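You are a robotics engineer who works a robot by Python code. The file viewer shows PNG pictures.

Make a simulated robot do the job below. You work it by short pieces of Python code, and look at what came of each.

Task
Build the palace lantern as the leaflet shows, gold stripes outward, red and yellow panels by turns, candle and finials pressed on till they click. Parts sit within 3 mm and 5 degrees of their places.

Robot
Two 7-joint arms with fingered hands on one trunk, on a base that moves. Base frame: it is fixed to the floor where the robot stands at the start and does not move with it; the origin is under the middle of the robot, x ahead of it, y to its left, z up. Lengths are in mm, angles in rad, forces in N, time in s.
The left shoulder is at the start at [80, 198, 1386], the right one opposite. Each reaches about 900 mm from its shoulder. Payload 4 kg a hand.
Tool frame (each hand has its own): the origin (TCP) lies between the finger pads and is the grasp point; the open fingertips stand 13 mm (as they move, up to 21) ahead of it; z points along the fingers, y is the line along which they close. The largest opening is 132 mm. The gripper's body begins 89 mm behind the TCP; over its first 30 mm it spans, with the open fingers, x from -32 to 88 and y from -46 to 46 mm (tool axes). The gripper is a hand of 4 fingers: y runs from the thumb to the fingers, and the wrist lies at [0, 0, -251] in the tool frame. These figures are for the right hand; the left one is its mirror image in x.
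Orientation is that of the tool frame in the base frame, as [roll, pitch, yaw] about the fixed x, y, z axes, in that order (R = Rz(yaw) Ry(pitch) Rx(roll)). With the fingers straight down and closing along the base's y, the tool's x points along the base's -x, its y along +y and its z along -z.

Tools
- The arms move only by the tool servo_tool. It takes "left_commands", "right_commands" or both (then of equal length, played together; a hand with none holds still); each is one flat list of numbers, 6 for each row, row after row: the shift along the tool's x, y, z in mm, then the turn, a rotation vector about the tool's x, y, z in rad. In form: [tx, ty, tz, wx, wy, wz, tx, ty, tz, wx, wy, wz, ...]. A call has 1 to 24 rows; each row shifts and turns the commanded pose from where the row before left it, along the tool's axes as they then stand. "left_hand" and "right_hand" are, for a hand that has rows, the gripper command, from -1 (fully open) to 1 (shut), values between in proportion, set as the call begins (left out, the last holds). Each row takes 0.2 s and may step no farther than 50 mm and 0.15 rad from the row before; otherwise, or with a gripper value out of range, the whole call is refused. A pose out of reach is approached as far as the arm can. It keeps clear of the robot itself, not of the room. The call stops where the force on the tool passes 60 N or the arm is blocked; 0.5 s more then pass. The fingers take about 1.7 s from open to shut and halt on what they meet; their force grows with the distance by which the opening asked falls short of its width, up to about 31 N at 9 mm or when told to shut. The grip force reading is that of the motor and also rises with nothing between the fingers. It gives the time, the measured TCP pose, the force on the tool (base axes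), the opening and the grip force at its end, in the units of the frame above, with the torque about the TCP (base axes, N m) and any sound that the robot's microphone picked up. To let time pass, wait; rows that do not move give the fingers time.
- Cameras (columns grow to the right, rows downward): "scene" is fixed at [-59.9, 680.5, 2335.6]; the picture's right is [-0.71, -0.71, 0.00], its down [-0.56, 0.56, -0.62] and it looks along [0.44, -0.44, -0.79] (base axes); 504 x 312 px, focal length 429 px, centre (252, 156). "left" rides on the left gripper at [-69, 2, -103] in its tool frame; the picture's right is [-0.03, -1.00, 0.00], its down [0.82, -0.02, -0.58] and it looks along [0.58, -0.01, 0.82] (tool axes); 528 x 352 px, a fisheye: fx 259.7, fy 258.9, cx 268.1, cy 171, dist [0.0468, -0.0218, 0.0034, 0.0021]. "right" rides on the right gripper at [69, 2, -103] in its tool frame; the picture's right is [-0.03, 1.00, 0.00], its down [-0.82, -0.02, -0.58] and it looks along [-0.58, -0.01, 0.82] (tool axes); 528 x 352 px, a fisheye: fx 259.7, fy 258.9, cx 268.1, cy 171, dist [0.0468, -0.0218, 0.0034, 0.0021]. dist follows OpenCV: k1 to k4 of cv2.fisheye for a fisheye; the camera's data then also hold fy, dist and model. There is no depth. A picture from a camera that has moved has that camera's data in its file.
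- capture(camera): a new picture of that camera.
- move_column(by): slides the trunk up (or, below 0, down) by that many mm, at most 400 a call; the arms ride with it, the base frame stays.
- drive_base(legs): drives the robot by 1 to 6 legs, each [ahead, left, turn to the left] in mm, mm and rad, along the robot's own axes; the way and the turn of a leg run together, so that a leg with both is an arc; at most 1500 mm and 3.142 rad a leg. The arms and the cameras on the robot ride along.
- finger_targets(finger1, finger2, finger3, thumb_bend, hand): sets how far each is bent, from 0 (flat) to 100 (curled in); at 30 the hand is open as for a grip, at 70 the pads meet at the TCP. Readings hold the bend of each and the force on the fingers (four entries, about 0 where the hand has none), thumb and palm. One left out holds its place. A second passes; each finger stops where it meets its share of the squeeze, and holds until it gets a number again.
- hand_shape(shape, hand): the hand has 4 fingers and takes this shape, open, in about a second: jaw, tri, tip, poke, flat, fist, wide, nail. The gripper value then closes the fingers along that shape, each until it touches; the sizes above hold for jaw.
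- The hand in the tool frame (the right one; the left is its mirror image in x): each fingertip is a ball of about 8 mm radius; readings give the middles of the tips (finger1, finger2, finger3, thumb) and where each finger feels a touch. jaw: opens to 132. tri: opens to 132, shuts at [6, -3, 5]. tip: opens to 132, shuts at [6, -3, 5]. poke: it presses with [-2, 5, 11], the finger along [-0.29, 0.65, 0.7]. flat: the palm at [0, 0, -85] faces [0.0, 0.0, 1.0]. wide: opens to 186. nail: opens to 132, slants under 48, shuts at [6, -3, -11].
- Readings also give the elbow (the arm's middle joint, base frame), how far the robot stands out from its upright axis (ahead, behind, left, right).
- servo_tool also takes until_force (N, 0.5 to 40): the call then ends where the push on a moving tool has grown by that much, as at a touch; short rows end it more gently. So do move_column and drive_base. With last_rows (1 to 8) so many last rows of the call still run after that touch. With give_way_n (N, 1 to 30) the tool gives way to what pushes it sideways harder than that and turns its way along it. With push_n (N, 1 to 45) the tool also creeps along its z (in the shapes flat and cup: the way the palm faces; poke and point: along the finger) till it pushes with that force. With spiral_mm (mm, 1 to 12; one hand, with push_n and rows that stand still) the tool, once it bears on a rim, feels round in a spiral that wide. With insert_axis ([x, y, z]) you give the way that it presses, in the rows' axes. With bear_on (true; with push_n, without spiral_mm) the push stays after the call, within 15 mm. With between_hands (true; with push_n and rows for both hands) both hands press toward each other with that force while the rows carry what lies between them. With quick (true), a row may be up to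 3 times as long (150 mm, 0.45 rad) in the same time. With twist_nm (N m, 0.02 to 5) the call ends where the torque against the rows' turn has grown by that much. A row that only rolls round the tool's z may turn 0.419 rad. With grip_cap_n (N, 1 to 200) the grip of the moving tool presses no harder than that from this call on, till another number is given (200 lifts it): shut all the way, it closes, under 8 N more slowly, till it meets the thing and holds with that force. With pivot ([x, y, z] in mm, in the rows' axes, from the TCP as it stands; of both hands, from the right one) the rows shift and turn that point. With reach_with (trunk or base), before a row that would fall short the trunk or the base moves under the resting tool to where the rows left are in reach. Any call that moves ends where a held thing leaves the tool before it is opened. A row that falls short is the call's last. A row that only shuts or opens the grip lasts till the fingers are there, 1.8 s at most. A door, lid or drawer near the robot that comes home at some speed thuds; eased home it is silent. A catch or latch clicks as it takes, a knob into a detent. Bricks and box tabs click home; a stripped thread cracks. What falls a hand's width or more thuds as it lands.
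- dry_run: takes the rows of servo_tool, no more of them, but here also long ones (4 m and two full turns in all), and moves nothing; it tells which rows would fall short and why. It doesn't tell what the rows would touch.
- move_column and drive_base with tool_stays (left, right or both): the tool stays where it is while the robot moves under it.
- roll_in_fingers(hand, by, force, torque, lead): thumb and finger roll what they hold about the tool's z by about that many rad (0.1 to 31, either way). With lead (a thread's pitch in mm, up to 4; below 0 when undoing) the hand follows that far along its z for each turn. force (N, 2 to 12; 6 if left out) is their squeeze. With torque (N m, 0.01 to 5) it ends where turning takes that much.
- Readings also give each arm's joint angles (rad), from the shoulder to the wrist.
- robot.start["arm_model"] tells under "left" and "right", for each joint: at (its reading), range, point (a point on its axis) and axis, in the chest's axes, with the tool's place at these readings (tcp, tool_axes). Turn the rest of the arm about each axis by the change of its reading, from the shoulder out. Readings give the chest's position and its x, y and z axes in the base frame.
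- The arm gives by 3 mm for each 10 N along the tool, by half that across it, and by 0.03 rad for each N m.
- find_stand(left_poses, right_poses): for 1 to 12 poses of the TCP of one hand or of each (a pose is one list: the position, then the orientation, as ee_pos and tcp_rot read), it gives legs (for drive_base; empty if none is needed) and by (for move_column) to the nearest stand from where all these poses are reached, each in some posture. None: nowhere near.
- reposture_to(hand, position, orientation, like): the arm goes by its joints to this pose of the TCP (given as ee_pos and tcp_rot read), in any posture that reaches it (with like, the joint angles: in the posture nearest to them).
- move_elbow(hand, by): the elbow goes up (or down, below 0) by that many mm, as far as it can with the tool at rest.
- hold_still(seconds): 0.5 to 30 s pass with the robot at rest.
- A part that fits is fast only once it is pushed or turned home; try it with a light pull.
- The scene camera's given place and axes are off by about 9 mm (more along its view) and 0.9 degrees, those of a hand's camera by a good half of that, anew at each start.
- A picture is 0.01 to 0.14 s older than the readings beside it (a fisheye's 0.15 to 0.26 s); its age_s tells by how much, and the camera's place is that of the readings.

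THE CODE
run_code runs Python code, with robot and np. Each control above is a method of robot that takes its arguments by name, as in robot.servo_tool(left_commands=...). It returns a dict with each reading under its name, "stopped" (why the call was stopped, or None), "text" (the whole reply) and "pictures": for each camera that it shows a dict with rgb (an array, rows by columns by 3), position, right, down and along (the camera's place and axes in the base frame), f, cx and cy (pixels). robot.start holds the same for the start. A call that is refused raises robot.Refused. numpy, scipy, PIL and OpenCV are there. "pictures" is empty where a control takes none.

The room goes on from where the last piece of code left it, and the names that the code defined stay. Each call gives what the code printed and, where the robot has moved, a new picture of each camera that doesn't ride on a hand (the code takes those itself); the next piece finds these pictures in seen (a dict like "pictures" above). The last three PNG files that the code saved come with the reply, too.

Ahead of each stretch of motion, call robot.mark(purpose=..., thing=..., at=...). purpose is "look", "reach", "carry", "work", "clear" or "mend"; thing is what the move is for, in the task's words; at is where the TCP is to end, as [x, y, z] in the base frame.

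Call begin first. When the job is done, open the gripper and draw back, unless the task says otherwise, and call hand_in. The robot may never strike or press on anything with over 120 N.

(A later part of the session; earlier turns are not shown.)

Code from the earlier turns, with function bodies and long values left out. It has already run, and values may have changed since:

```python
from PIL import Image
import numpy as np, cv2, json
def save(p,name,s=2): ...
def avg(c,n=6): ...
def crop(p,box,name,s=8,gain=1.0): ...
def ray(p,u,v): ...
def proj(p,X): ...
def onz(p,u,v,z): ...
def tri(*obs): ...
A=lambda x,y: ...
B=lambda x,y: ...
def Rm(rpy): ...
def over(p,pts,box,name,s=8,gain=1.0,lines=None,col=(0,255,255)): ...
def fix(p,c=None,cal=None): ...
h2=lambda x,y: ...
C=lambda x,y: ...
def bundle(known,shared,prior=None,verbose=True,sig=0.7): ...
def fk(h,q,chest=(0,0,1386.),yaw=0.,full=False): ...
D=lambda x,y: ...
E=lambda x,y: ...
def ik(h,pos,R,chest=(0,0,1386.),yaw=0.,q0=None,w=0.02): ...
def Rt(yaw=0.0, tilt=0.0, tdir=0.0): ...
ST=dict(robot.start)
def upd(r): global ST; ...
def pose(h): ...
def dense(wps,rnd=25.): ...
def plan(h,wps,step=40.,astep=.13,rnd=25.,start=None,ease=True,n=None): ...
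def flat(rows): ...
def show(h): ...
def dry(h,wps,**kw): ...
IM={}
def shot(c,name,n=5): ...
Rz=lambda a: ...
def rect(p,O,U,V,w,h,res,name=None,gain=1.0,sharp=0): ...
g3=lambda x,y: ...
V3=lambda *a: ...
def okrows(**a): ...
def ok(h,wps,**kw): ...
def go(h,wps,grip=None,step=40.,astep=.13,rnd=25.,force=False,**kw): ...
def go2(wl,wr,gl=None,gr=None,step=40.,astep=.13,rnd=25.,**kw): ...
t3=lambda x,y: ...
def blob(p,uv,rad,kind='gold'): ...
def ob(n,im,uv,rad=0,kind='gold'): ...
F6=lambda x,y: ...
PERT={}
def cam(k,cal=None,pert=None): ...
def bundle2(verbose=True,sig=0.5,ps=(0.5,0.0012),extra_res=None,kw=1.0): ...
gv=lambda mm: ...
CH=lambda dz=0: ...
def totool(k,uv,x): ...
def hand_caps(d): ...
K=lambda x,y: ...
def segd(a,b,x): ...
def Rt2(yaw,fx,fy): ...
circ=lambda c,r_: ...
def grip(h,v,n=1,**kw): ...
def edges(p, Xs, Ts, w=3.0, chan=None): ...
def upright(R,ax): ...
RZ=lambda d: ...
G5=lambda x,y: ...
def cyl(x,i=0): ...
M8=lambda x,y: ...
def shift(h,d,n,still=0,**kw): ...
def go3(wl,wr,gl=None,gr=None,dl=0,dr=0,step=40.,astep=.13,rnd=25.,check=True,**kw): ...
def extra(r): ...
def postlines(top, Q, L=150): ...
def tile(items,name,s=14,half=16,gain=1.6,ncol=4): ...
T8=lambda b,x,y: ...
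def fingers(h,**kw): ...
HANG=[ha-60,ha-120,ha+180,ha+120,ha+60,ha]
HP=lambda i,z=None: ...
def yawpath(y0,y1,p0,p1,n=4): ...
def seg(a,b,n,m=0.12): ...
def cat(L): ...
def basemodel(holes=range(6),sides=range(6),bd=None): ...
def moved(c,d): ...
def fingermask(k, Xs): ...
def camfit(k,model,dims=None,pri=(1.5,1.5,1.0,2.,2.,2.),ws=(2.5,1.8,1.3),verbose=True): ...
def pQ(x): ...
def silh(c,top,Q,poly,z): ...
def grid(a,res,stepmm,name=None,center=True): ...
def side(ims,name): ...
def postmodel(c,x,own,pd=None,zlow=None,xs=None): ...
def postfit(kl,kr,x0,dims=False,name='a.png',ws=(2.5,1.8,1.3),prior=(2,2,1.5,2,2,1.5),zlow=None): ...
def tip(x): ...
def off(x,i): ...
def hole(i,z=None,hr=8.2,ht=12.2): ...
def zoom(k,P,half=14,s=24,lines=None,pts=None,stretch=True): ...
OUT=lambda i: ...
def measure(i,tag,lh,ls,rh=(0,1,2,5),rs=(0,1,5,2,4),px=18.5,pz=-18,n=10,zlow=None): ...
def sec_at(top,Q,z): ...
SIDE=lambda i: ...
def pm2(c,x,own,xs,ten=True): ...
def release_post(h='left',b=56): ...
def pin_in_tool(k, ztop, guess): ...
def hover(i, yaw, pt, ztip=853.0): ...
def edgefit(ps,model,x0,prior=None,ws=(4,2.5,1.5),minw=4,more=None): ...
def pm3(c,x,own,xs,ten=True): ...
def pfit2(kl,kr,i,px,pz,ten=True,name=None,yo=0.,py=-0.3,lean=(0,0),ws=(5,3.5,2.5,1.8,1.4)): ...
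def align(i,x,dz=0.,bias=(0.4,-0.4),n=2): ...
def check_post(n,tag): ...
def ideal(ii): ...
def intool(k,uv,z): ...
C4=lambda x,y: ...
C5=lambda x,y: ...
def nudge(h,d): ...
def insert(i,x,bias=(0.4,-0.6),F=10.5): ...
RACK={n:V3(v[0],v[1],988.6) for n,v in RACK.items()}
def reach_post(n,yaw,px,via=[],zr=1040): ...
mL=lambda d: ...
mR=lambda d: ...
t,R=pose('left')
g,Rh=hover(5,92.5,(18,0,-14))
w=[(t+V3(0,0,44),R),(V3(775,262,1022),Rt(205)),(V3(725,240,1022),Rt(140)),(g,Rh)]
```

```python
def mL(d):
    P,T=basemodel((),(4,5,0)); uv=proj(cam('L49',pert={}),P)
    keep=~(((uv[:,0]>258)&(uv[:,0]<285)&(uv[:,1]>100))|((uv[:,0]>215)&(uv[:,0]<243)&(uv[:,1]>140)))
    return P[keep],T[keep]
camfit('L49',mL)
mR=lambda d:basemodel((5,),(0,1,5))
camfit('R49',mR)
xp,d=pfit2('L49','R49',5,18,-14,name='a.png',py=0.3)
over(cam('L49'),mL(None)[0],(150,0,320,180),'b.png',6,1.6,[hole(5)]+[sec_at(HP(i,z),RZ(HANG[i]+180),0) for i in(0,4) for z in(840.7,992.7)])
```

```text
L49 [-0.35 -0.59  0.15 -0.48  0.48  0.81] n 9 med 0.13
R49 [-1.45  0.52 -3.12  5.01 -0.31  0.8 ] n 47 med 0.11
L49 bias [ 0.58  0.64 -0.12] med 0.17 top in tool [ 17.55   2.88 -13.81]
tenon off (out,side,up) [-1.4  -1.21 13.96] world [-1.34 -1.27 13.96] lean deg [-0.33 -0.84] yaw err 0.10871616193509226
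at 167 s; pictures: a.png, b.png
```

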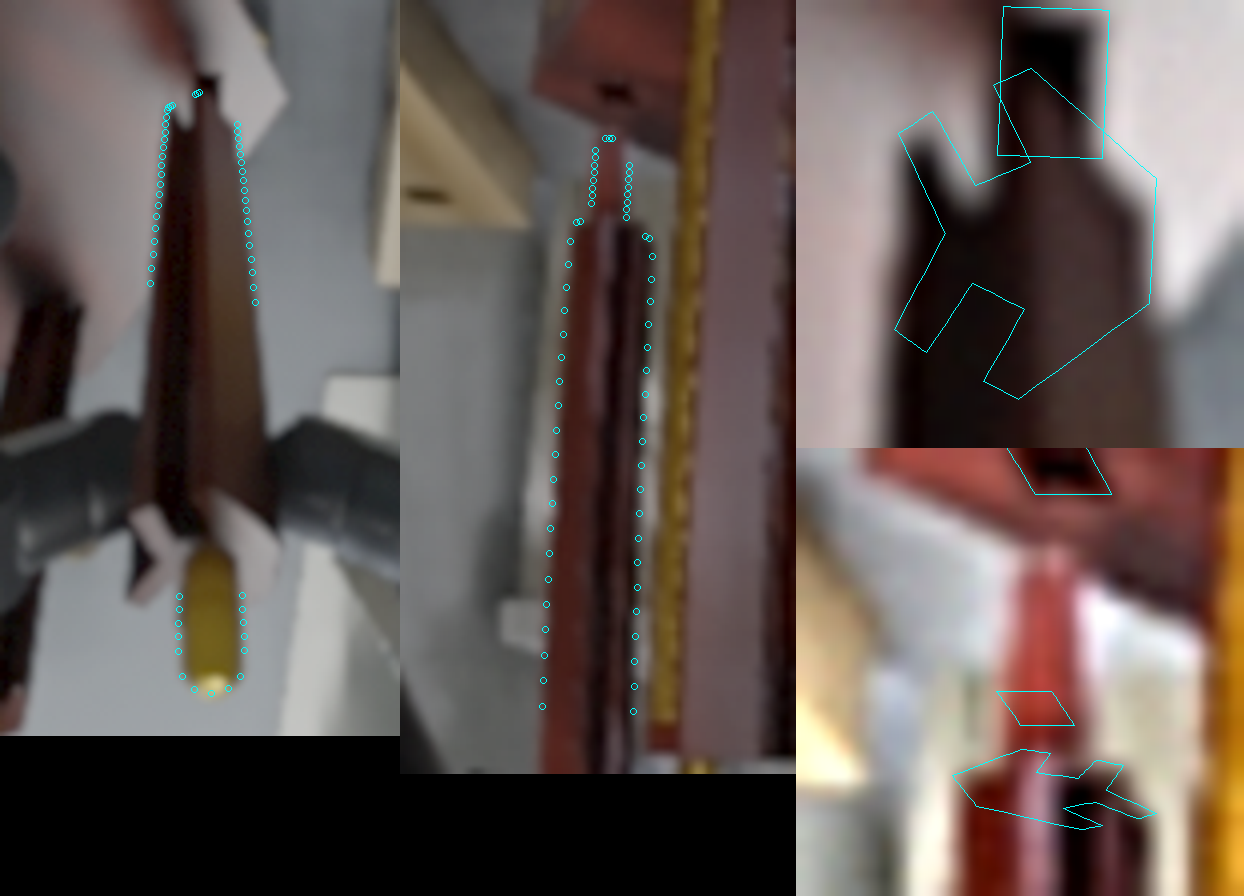

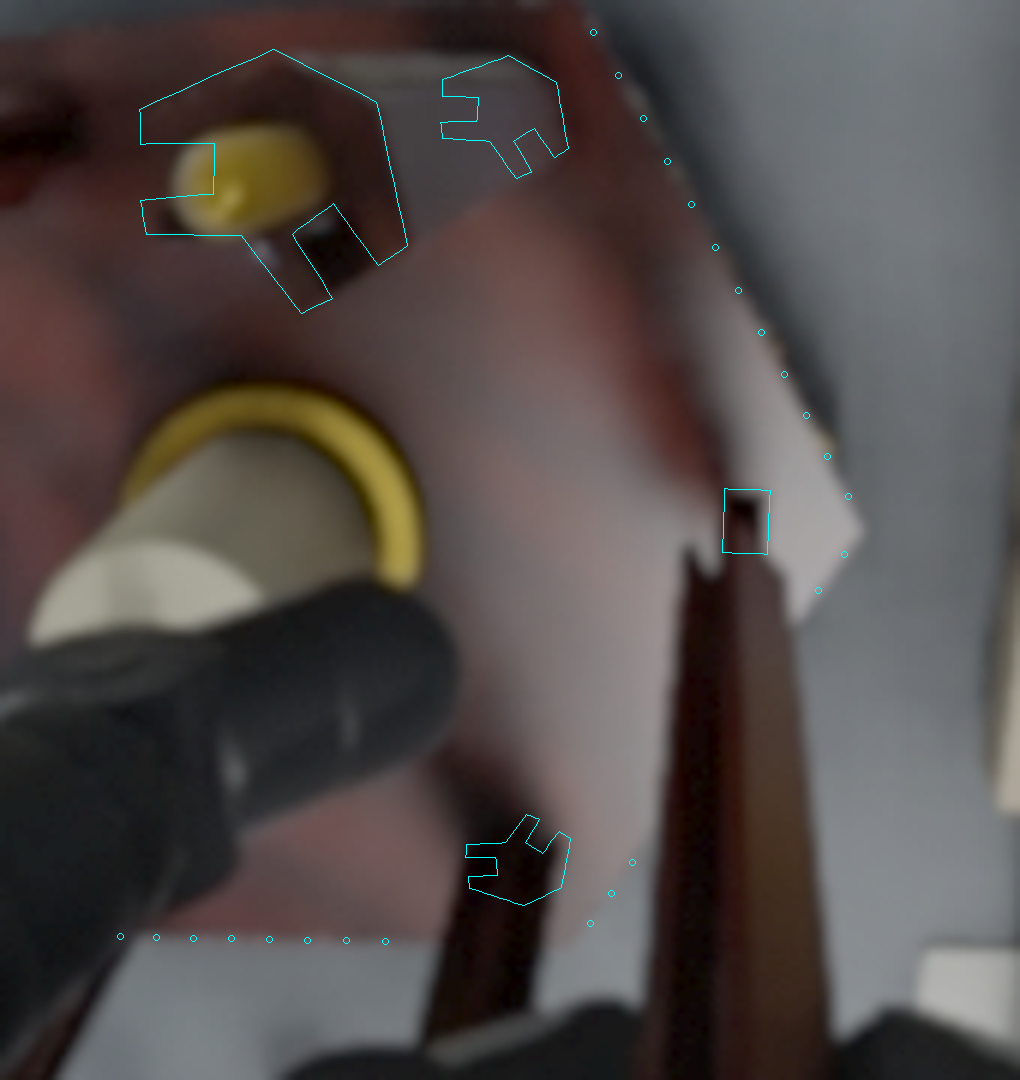

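```python
p=IM['L49']; Rr=Rm(ST['left_tcp_rot']); print(Rr.T@(np.array(p['position'])-np.array(ST['left_ee_pos'])))
robot.mark(purpose='work',thing='post',at=[float(v) for v in pose('left')[0]+V3(1,2,-35)])
r=insert(5,xp,bias=(0.2,0.5))
shot('right','R50',5); shot('left','L50',5); PERT['R50']=PERT['R45']
over(cam('R50'),None,(180,140,350,330),'a.png',5,1.4,ideal((5,)))
over(cam('L50'),None,(150,0,400,330),'b.png',3,1.6,ideal((5,))+[sec_at(HP(5),RZ(HANG[5]+180),0)])
```

```text
[ -69.48    4.15 -101.54]
left pos [690.1 232.2 975.2] rot [3.132, 0.008, -1.527] F [0.2, 0.6, 7.5] T [-0.09, 0.03, 0.03] open 47.6 grip 12.6 q [0.127, -0.173, 1.145, 0.862, 2.269, 2.334, -1.03] chest z 1414.0 t 170.2
tenon depth about 24.542705562622018 [None, [18.1, 7.8, 1.9], [18.3, -7.8, 0.9], None] [0.0, 12.6, 11.5, 0.0, 0.1, 0.1]
at 170 s; pictures: scene, a.png, b.png
```

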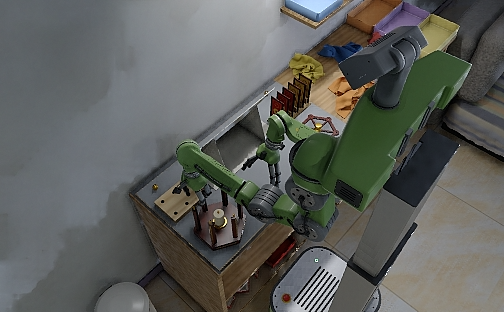

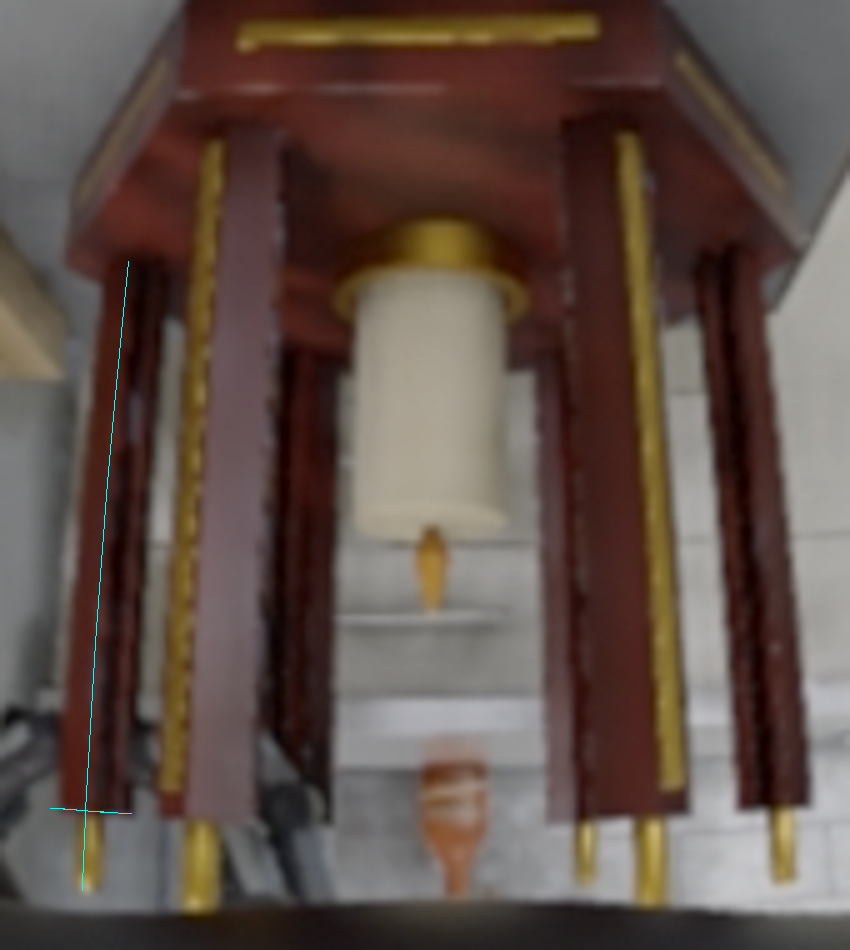

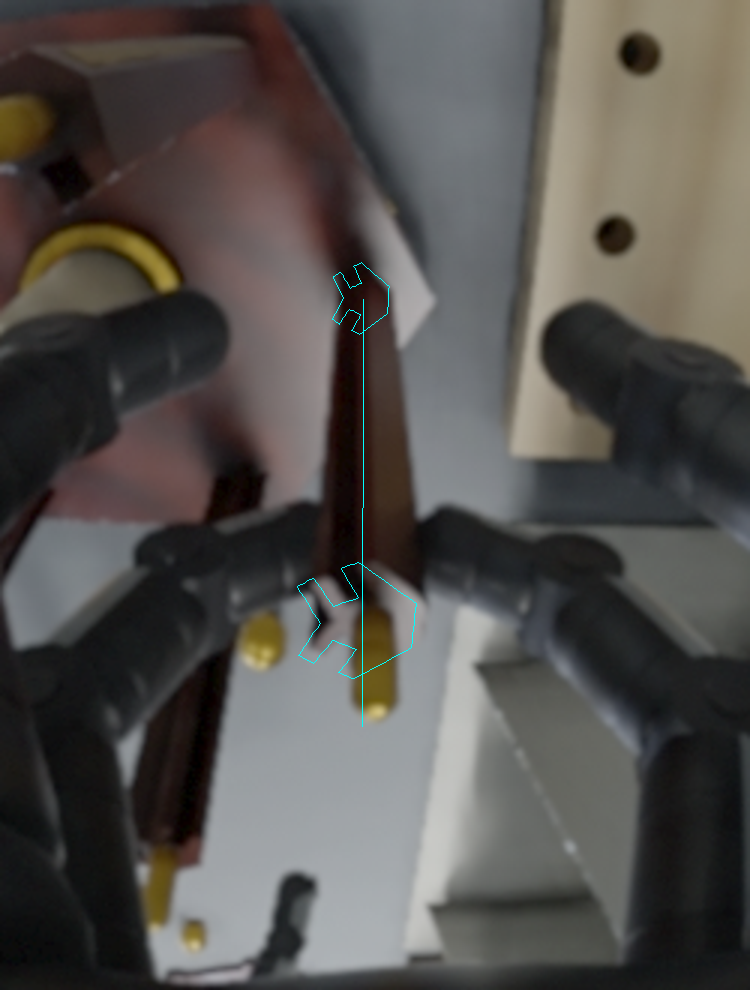

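```python
P=V3(818,-400,900)
for k in list(IM)[:30]:
    c=cam(k); uv=proj(c,P[None])[0]; print(k,np.round(c['position']),np.round(c['along'],2),np.round(uv),round(np.linalg.norm(c['position']-P)))
```

```text
L1 [ 726.  -89. 1269.] [-0.17 -0.   -0.99] [448.  68.] 491
S1 [ -58.  679. 2331.] [ 0.43 -0.42 -0.8 ] [285. 104.] 1995
L2 [ 935.  -94. 1267.] [-0.17 -0.01 -0.99] [442. 204.] 492
R2 [ 485. -244. 1154.] [ 0.58  0.04 -0.82] [161. 243.] 447
L3 [ 933.  -81. 1267.] [-0.17 -0.02 -0.99] [447. 203.] 500
R3 [ 488. -252. 1154.] [ 0.58  0.05 -0.81] [161. 238.] 442
L4 [ 917.   78. 1248.] [-0.17 -0.01 -0.99] [510. 196.] 599
R4 [ 671. -486. 1173.] [ 0.51  0.4  -0.76] [261. 128.] 322
S0 [ -58.  679. 2331.] [ 0.43 -0.42 -0.8 ] [285. 104.] 1995
L0 [ 589.   60. 1092.] [-0.57 -0.02 -0.82] [632. -51.] 549
R0 [ 265. -201. 1154.] [ 0.58 -0.01 -0.82] [187. 305.] 640
L5 [ 811.  242. 1218.] [-0.18 -0.02 -0.98] [563. 149.] 716
R5 [ 917. -472. 1173.] [ 0.09  0.82 -0.57] [404.   2.] 299
S5 [ -58.  679. 2331.] [ 0.43 -0.42 -0.8 ] [285. 104.] 1995
L6 [ 658.  547. 1231.] [ 0.12 -0.52 -0.85] [293. 348.] 1016
R6 [ 933. -447. 1185.] [ 0.09  0.77 -0.64] [414.   2.] 311
R7 [ 932. -446. 1022.] [ 0.09  0.77 -0.64] [499.  79.] 173
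L7 [ 658.  548. 1067.] [ 0.13 -0.52 -0.85] [302. 391.] 976
S7 [ -58.  679. 2331.] [ 0.43 -0.42 -0.8 ] [285. 104.] 1995
R7b [ 932. -446. 1022.] [ 0.09  0.77 -0.64] [499.  78.] 174
R8 [ 979. -410. 1031.] [-0.47  0.14 -0.87] [296. 270.] 208
R9 [ 973. -416.  985.] [-0.46  0.14 -0.87] [285. 322.] 178
R10 [ 974. -416.  985.] [-0.46  0.14 -0.87] [286. 322.] 178
R11 [ 973. -415. 1175.] [-0.47  0.14 -0.87] [291. 175.] 316
R12 [ 661.  225. 1072.] [-0.52 -0.13 -0.85] [639. 146.] 667
L12 [ 659.  548. 1257.] [ 0.12 -0.52 -0.85] [292. 342.] 1025
R13 [ 665.  226. 1030.] [-0.53 -0.15 -0.83] [652. 155.] 657
L13 [ 658.  547. 1254.] [ 0.12 -0.52 -0.85] [292. 342.] 1024
R14 [ 665.  227. 1010.] [-0.53 -0.14 -0.83] [662. 163.] 654
L14 [ 656.  547. 1255.] [ 0.12 -0.52 -0.85] [293. 342.] 1024
at 170 s; pictures: none, as the robot has not moved
```

```python
crop(IM['R4'],(160,30,400,260),'a.png',5,1.5)
crop(IM['R11'],(170,60,430,300),'b.png',4,1.5)
crop(IM['R2'],(90,150,330,340),'c.png',5,1.5)
```

```text
at 170 s; pictures: a.png, b.png, c.png
```

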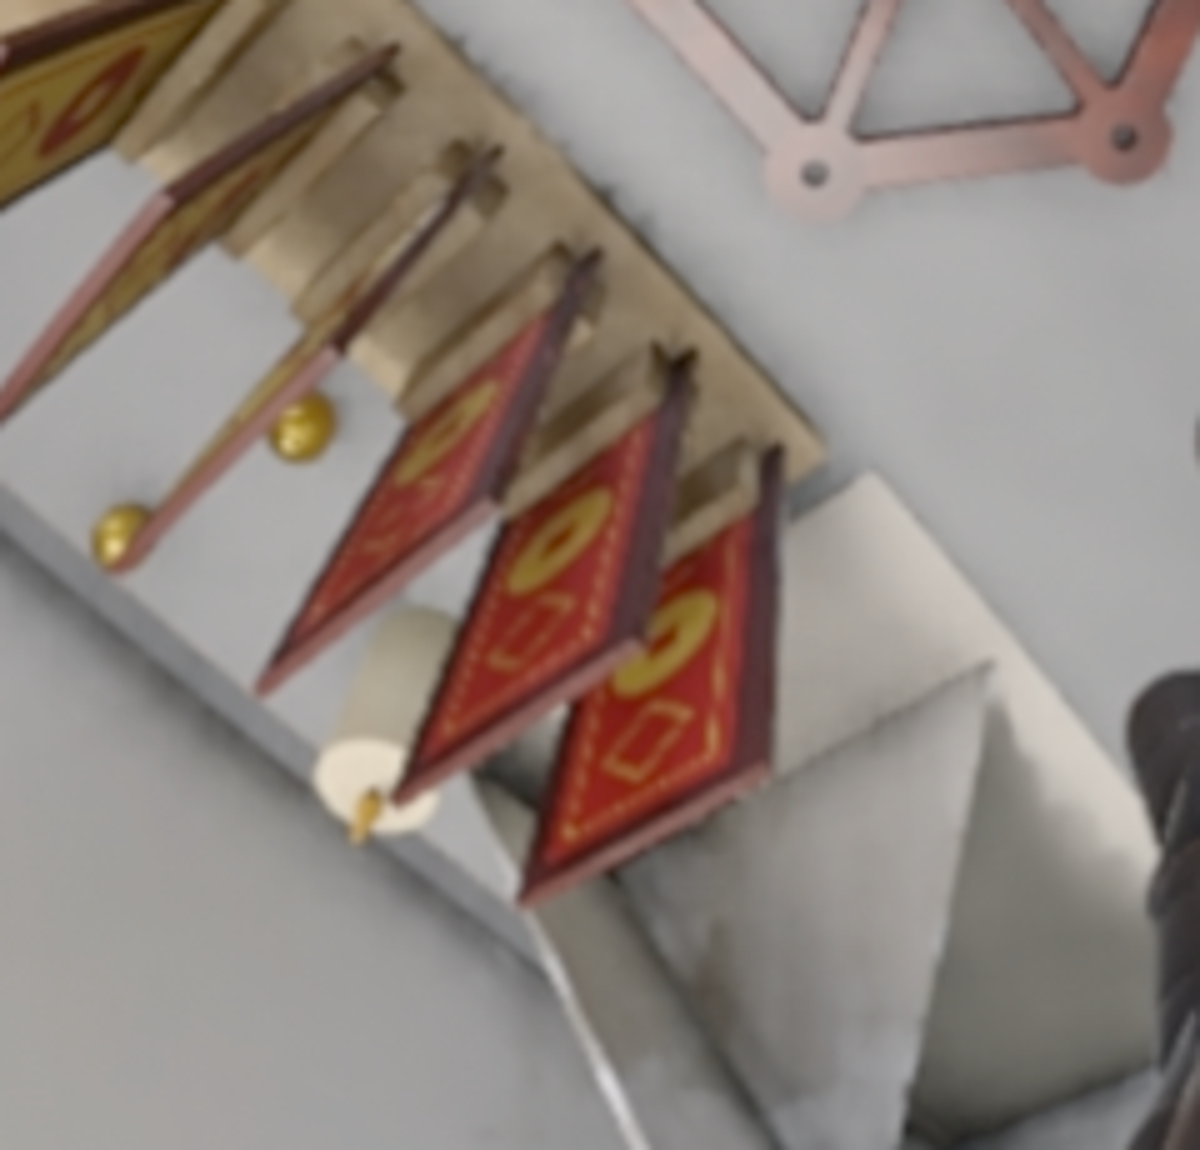

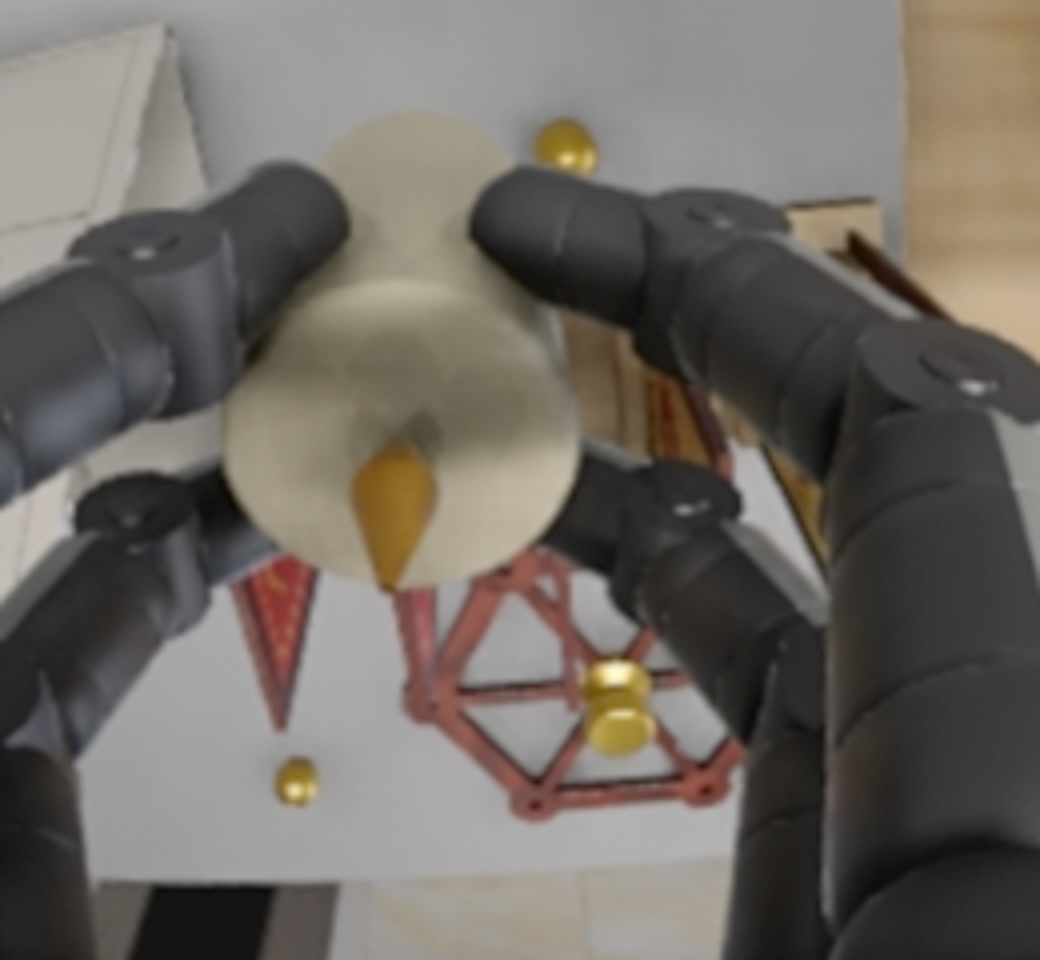

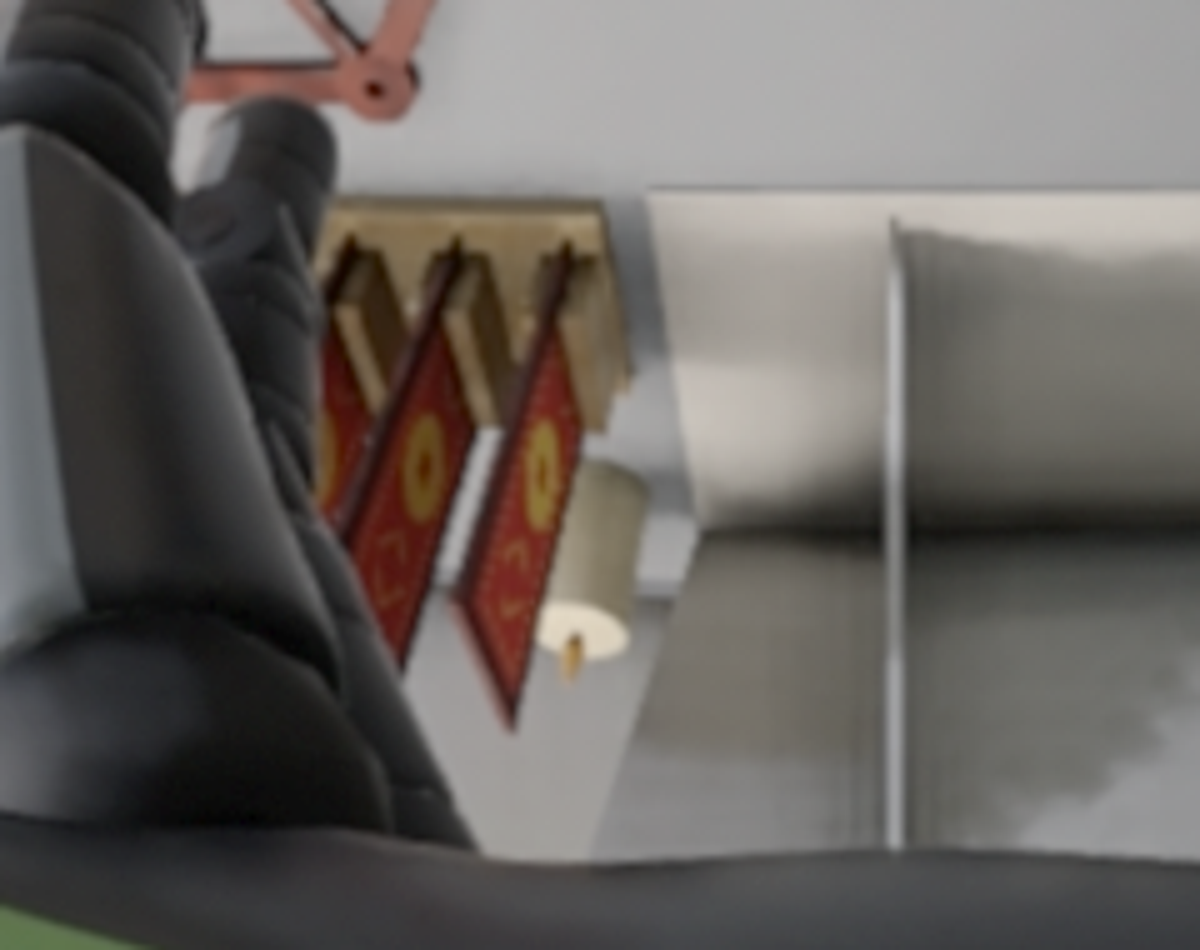

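```python
f4=lambda x,y:(160+x/5-.5,30+y/5-.5); f2=lambda x,y:(90+x/5-.5,150+y/5-.5)
c4,c2=cam('R4'),cam('R2')
print('p0 nt',tri((c4,*f4(768,768)),(c2,*f2(460,595))))
print('p0 ft',tri((c4,*f4(527,900)),(c2,*f2(511,730))))
print('p0 nb',tri((c4,*f4(772,450)),(c2,*f2(568,243))))
print('p1 nb',tri((c4,*f4(680,352)),(c2,*f2(457,240))))
print('p2 nb',tri((c4,*f4(592,255)),(c2,*f2(352,240))))
for n,a,b,c in(('p0',(768,768),(527,900),(772,450)),('p1',(638,648),(398,797),(680,352)),('p2',(492,503),(262,690),(592,255)),('p3',(335,350),(120,570),(492,152)),('p4',(163,200),(-20,435),(392,50))):
    A,B,C=onz(c4,*f4(*a),970.8),onz(c4,*f4(*b),970.8),onz(c4,*f4(*c),820)
    print(n,A,B,C,np.linalg.norm(A-B),np.degrees(np.arctan2(*(B-A)[1::-1])))
crop(IM['R4'],(0,0,528,352),'a.png',2,1.5)
crop(IM['R7'],(0,0,528,352),'b.png',2,1.5)
crop(IM['R5'],(0,0,528,352),'c.png',2,1.5)
```

```text
p0 nt (array([ 779.95, -341.02,  969.44]), [0.8, 0.8])
p0 ft (array([ 850.44, -338.65,  971.87]), [0.3, 0.3])
p0 nb (array([ 783.72, -338.79,  821.35]), [0.4, 0.4])
p1 nb (array([ 786.77, -380.05,  819.76]), [0.2, 0.2])
p2 nb (array([ 786.91, -419.27,  823.  ]), [0.1, 0.1])
p0 [ 779.93 -341.25  970.8 ] [ 851.08 -338.13  970.8 ] [ 784.47 -337.93  820.  ] 71.22408183608482 2.5104317060343404
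p1 [ 782.83 -380.93  970.8 ] [ 853.39 -379.36  970.8 ] [ 786.89 -379.96  820.  ] 70.57120155438214 1.2787767340692415
p2 [ 783.94 -422.26  970.8 ] [ 856.42 -418.61  970.8 ] [ 787.83 -418.76  820.  ] 72.57327989993237 2.8822913064977715
p3 [ 785.08 -462.48  970.8 ] [ 858.17 -458.55  970.8 ] [ 789.55 -459.54  820.  ] 73.20124494101627 3.0779920449931164
p4 [ 788.31 -502.64  970.8 ] [ 857.04 -499.01  970.8 ] [ 790.7  -499.32  820.  ] 68.82709999426399 3.022977805787805
at 170 s; pictures: a.png, b.png, c.png
```

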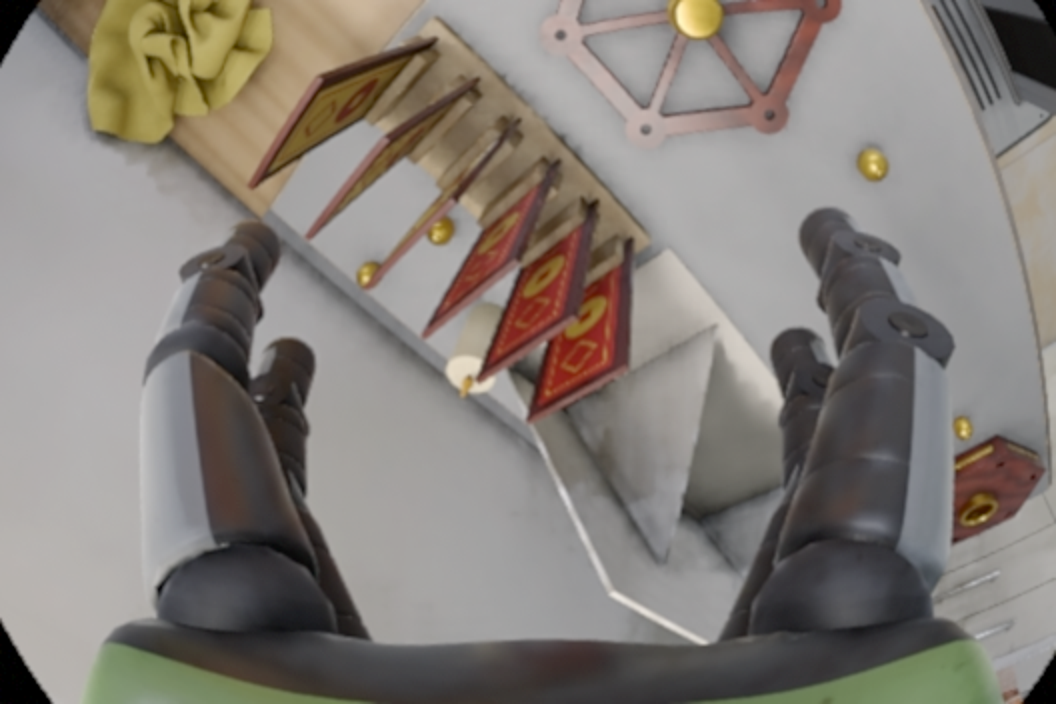

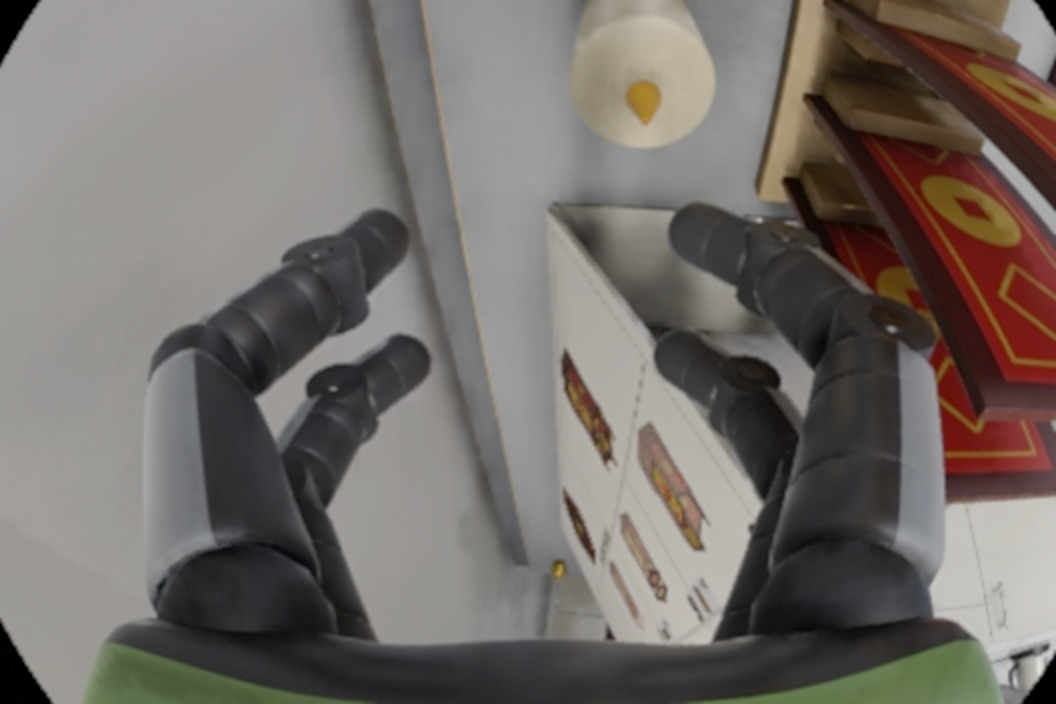

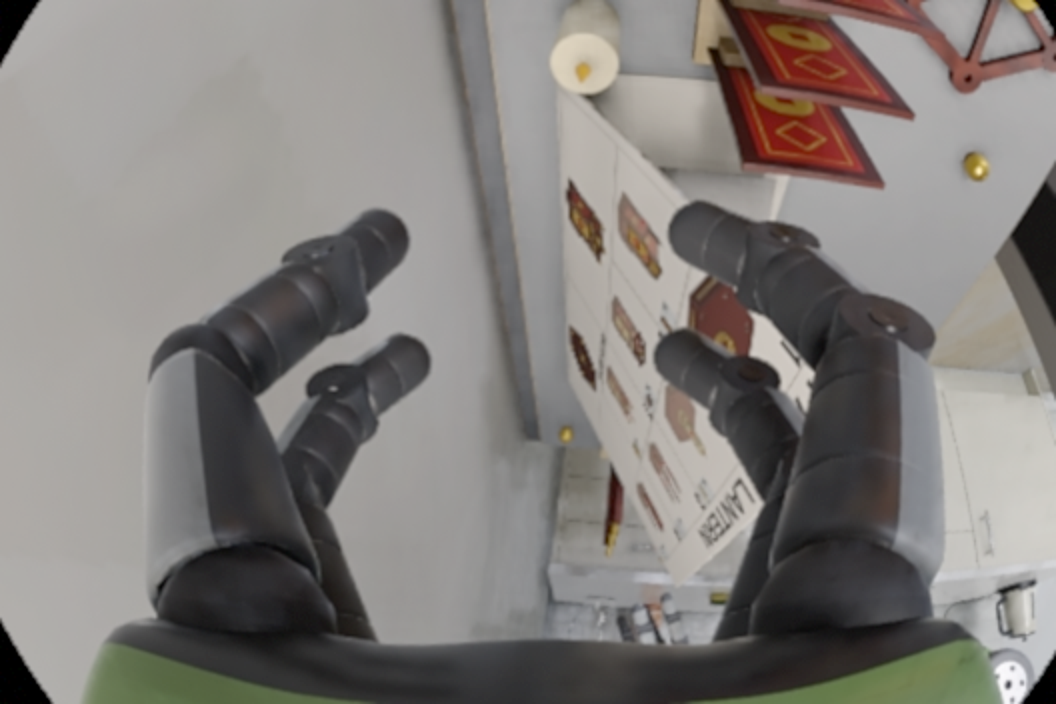

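```python
PN=[V3(815.5+1.85*i,-339.7-40.2*i,970.8) for i in range(6)]
def prect(c,yaw,w=72.,H=150.,off=0.):
    Q=RZ(yaw); return [c+Q@V3(sx*w/2,off,-z) for sx,z in((-1,0),(1,0),(1,H),(-1,H),(-1,0))]
over(cam('R7b'),None,(380,0,528,260),'a.png',5,1.8,[prect(PN[i],2.7) for i in range(3)])
crop(IM['R7b'],(380,0,480,130),'b.png',9,2.0)
over(cam('R4'),None,(110,10,340,220),'c.png',5,1.6,[prect(PN[i],2.7) for i in range(6)])
```

```text
at 170 s; pictures: a.png, b.png, c.png
```

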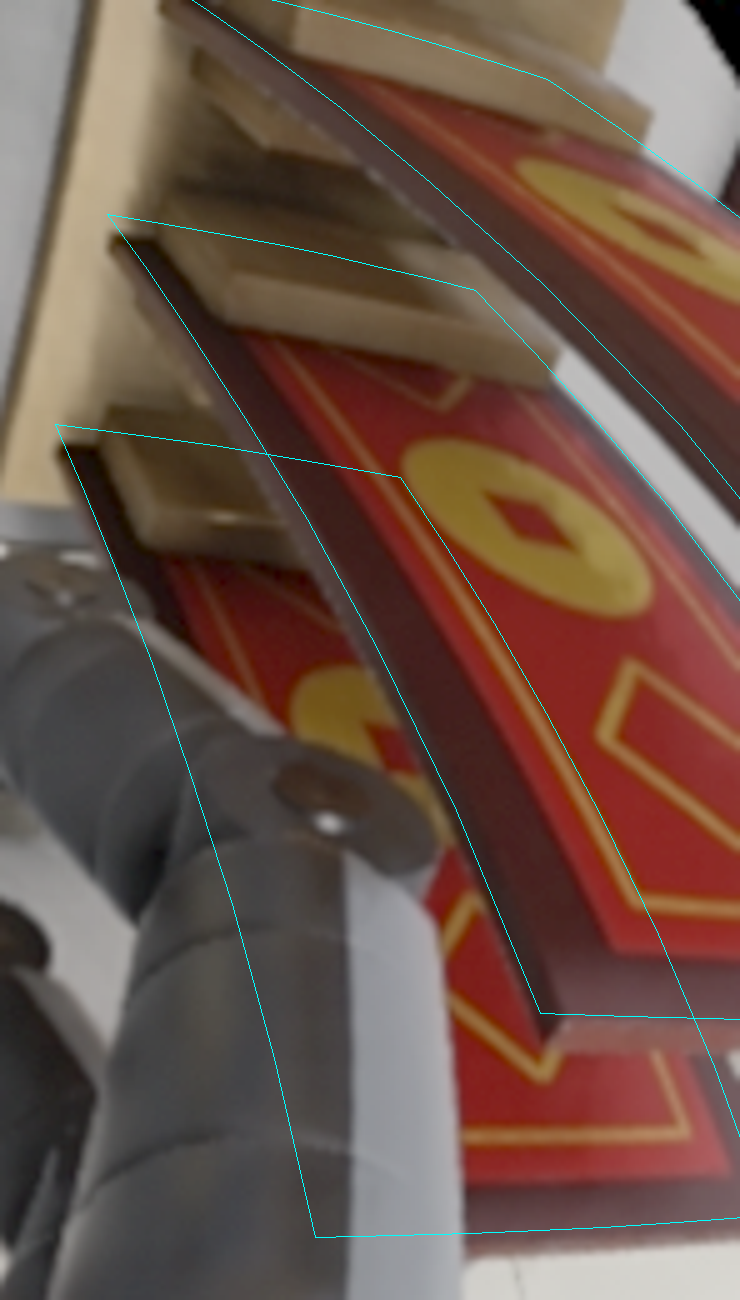

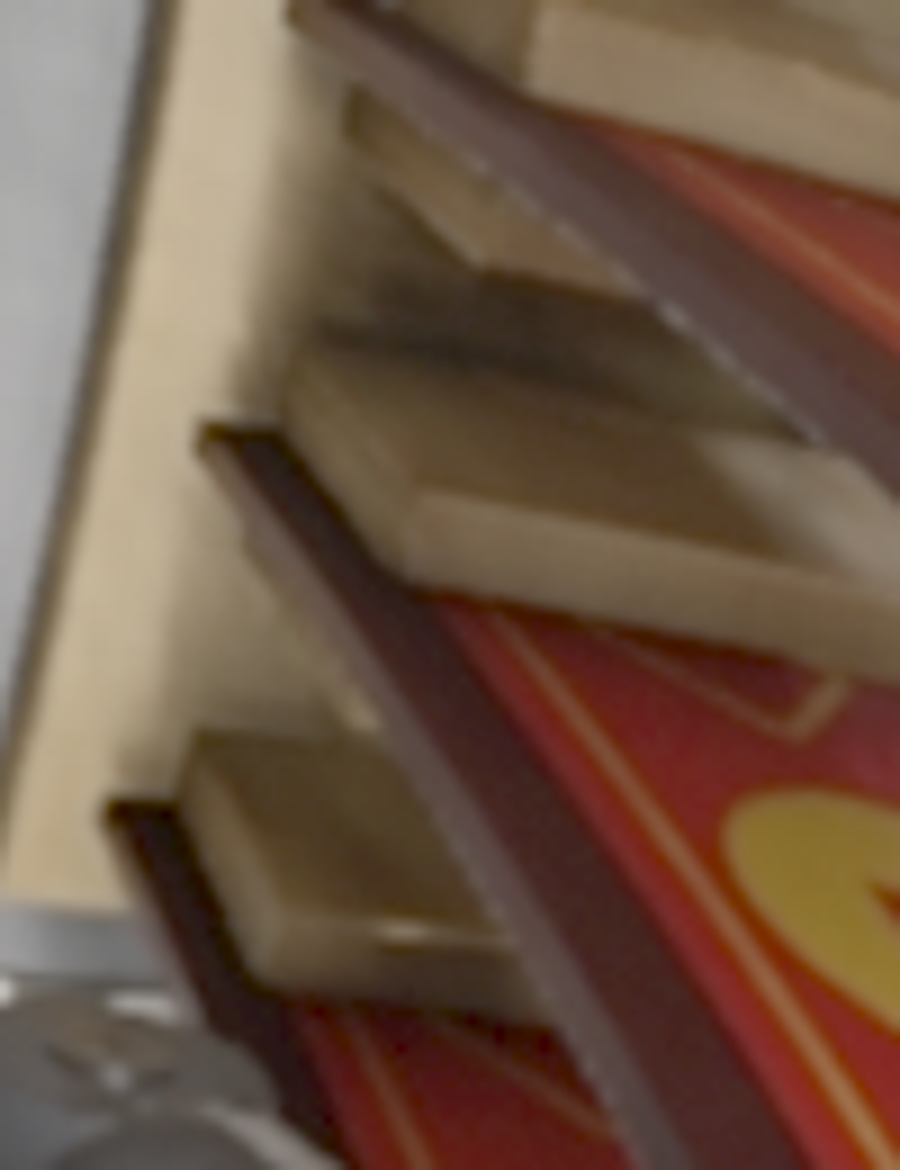

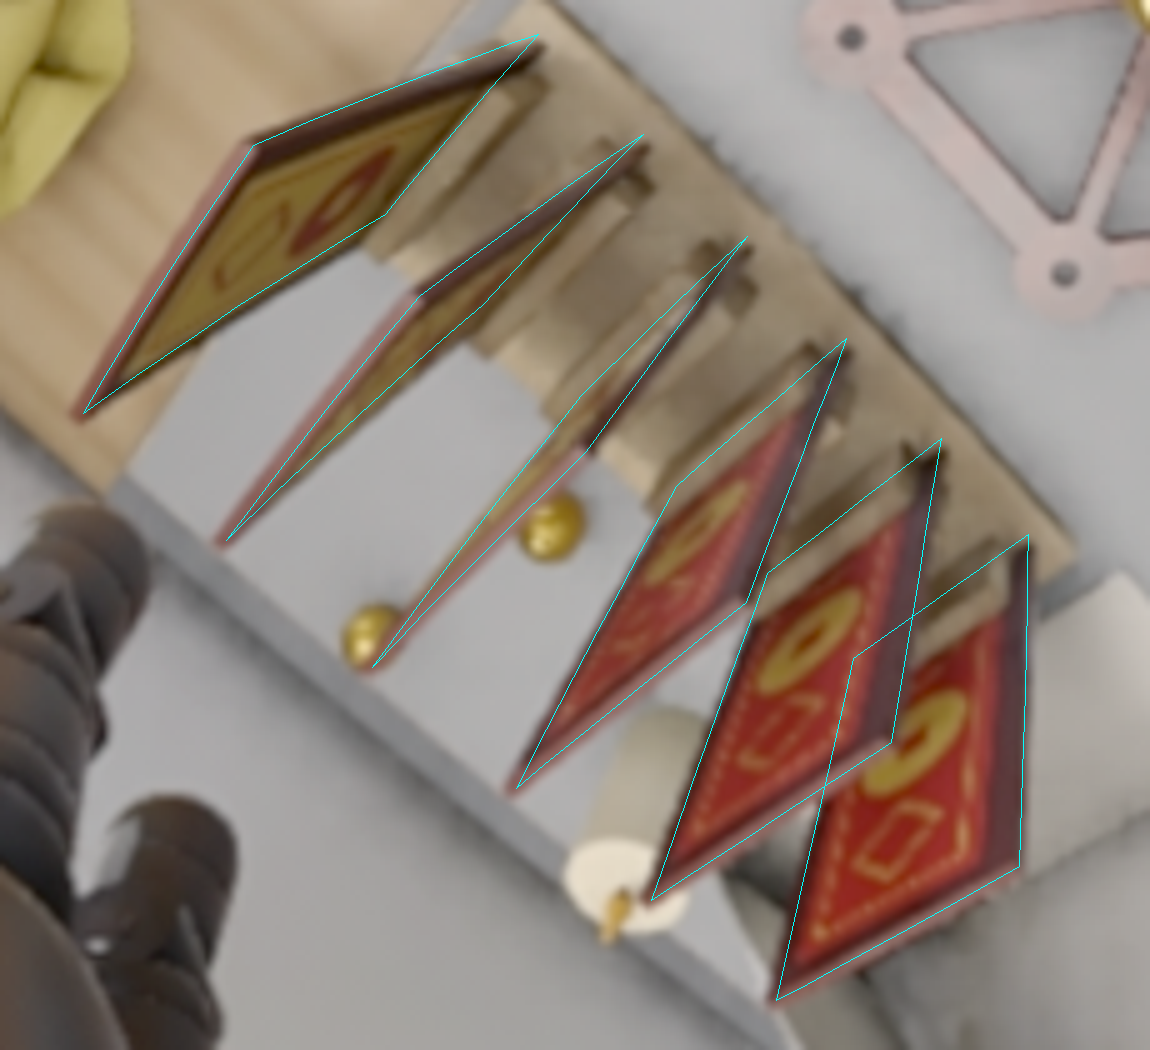

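```python
ims=[]
for k,i in(('L46',3),('L50',4),('L45',3),('L49',4),('L42',1),('L39',2)):
    ch=np.radians(HANG[i]-120) if k in('L46','L50','L45','L49') else np.radians(HANG[i]+120)
    U=V3(np.cos(ch),np.sin(ch),0); Vv=V3(np.sin(ch),-np.cos(ch),0)
    a=rect(cam(k),HP(i,992.7),U,Vv,36,36,0.08,gain=2.0)
    ims.append(grid(a,0.08,5))
W=Image.new('RGB',(1350,900))
for j,im in enumerate(ims): W.paste(im if isinstance(im,Image.Image) else Image.fromarray(im),(450*(j%3),450*(j//3)))
W.save('a.png')
```

```text
at 170 s; pictures: a.png
```

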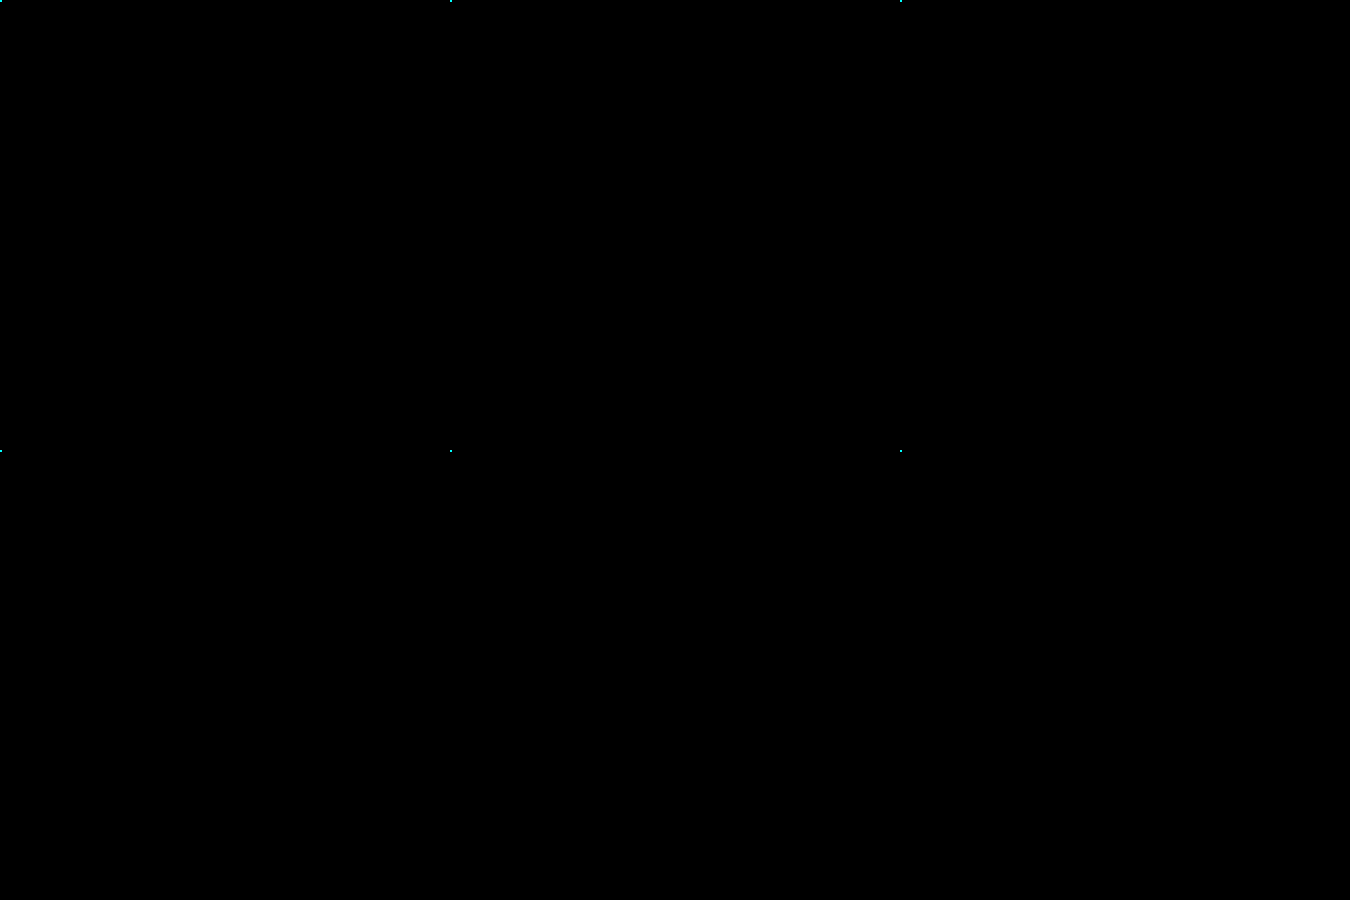

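```python
def mosaic(ims,name,ncol=3):
    ims=[i if isinstance(i,Image.Image) else Image.fromarray(i) for i in ims]
    w=max(i.width for i in ims); h=max(i.height for i in ims); W=Image.new('RGB',(w*min(ncol,len(ims)),h*((len(ims)-1)//ncol+1)))
    for j,im in enumerate(ims): W.paste(im,(w*(j%ncol),h*(j//ncol)))
    W.save(name)
def topview(k,C,hd,half=20,res=11,gain=2.0,st=5,stretch=False):
    U=V3(np.cos(np.radians(hd)),np.sin(np.radians(hd)),0); Vv=V3(U[1],-U[0],0)
    a=rect(cam(k),C-half*U-half*Vv,U,Vv,2*half,2*half,res,gain=gain)
    if stretch:
        lo,hi=np.percentile(a,(1,97)); a=np.clip((a-lo)/(hi-lo)*255,0,255).astype(np.uint8)
    return grid(a,res,st) if st else Image.fromarray(a)
ims=[]
for k,i,sg in(('L46',3,-1),('L50',4,-1),('L45',3,-1),('L49',4,-1),('L42',1,1),('L39',2,1)):
    ims.append(topview(k,HP(i,992.7),HANG[i]+sg*120,stretch=True))
mosaic(ims,'a.png')
```

```text
at 170 s; pictures: a.png
```

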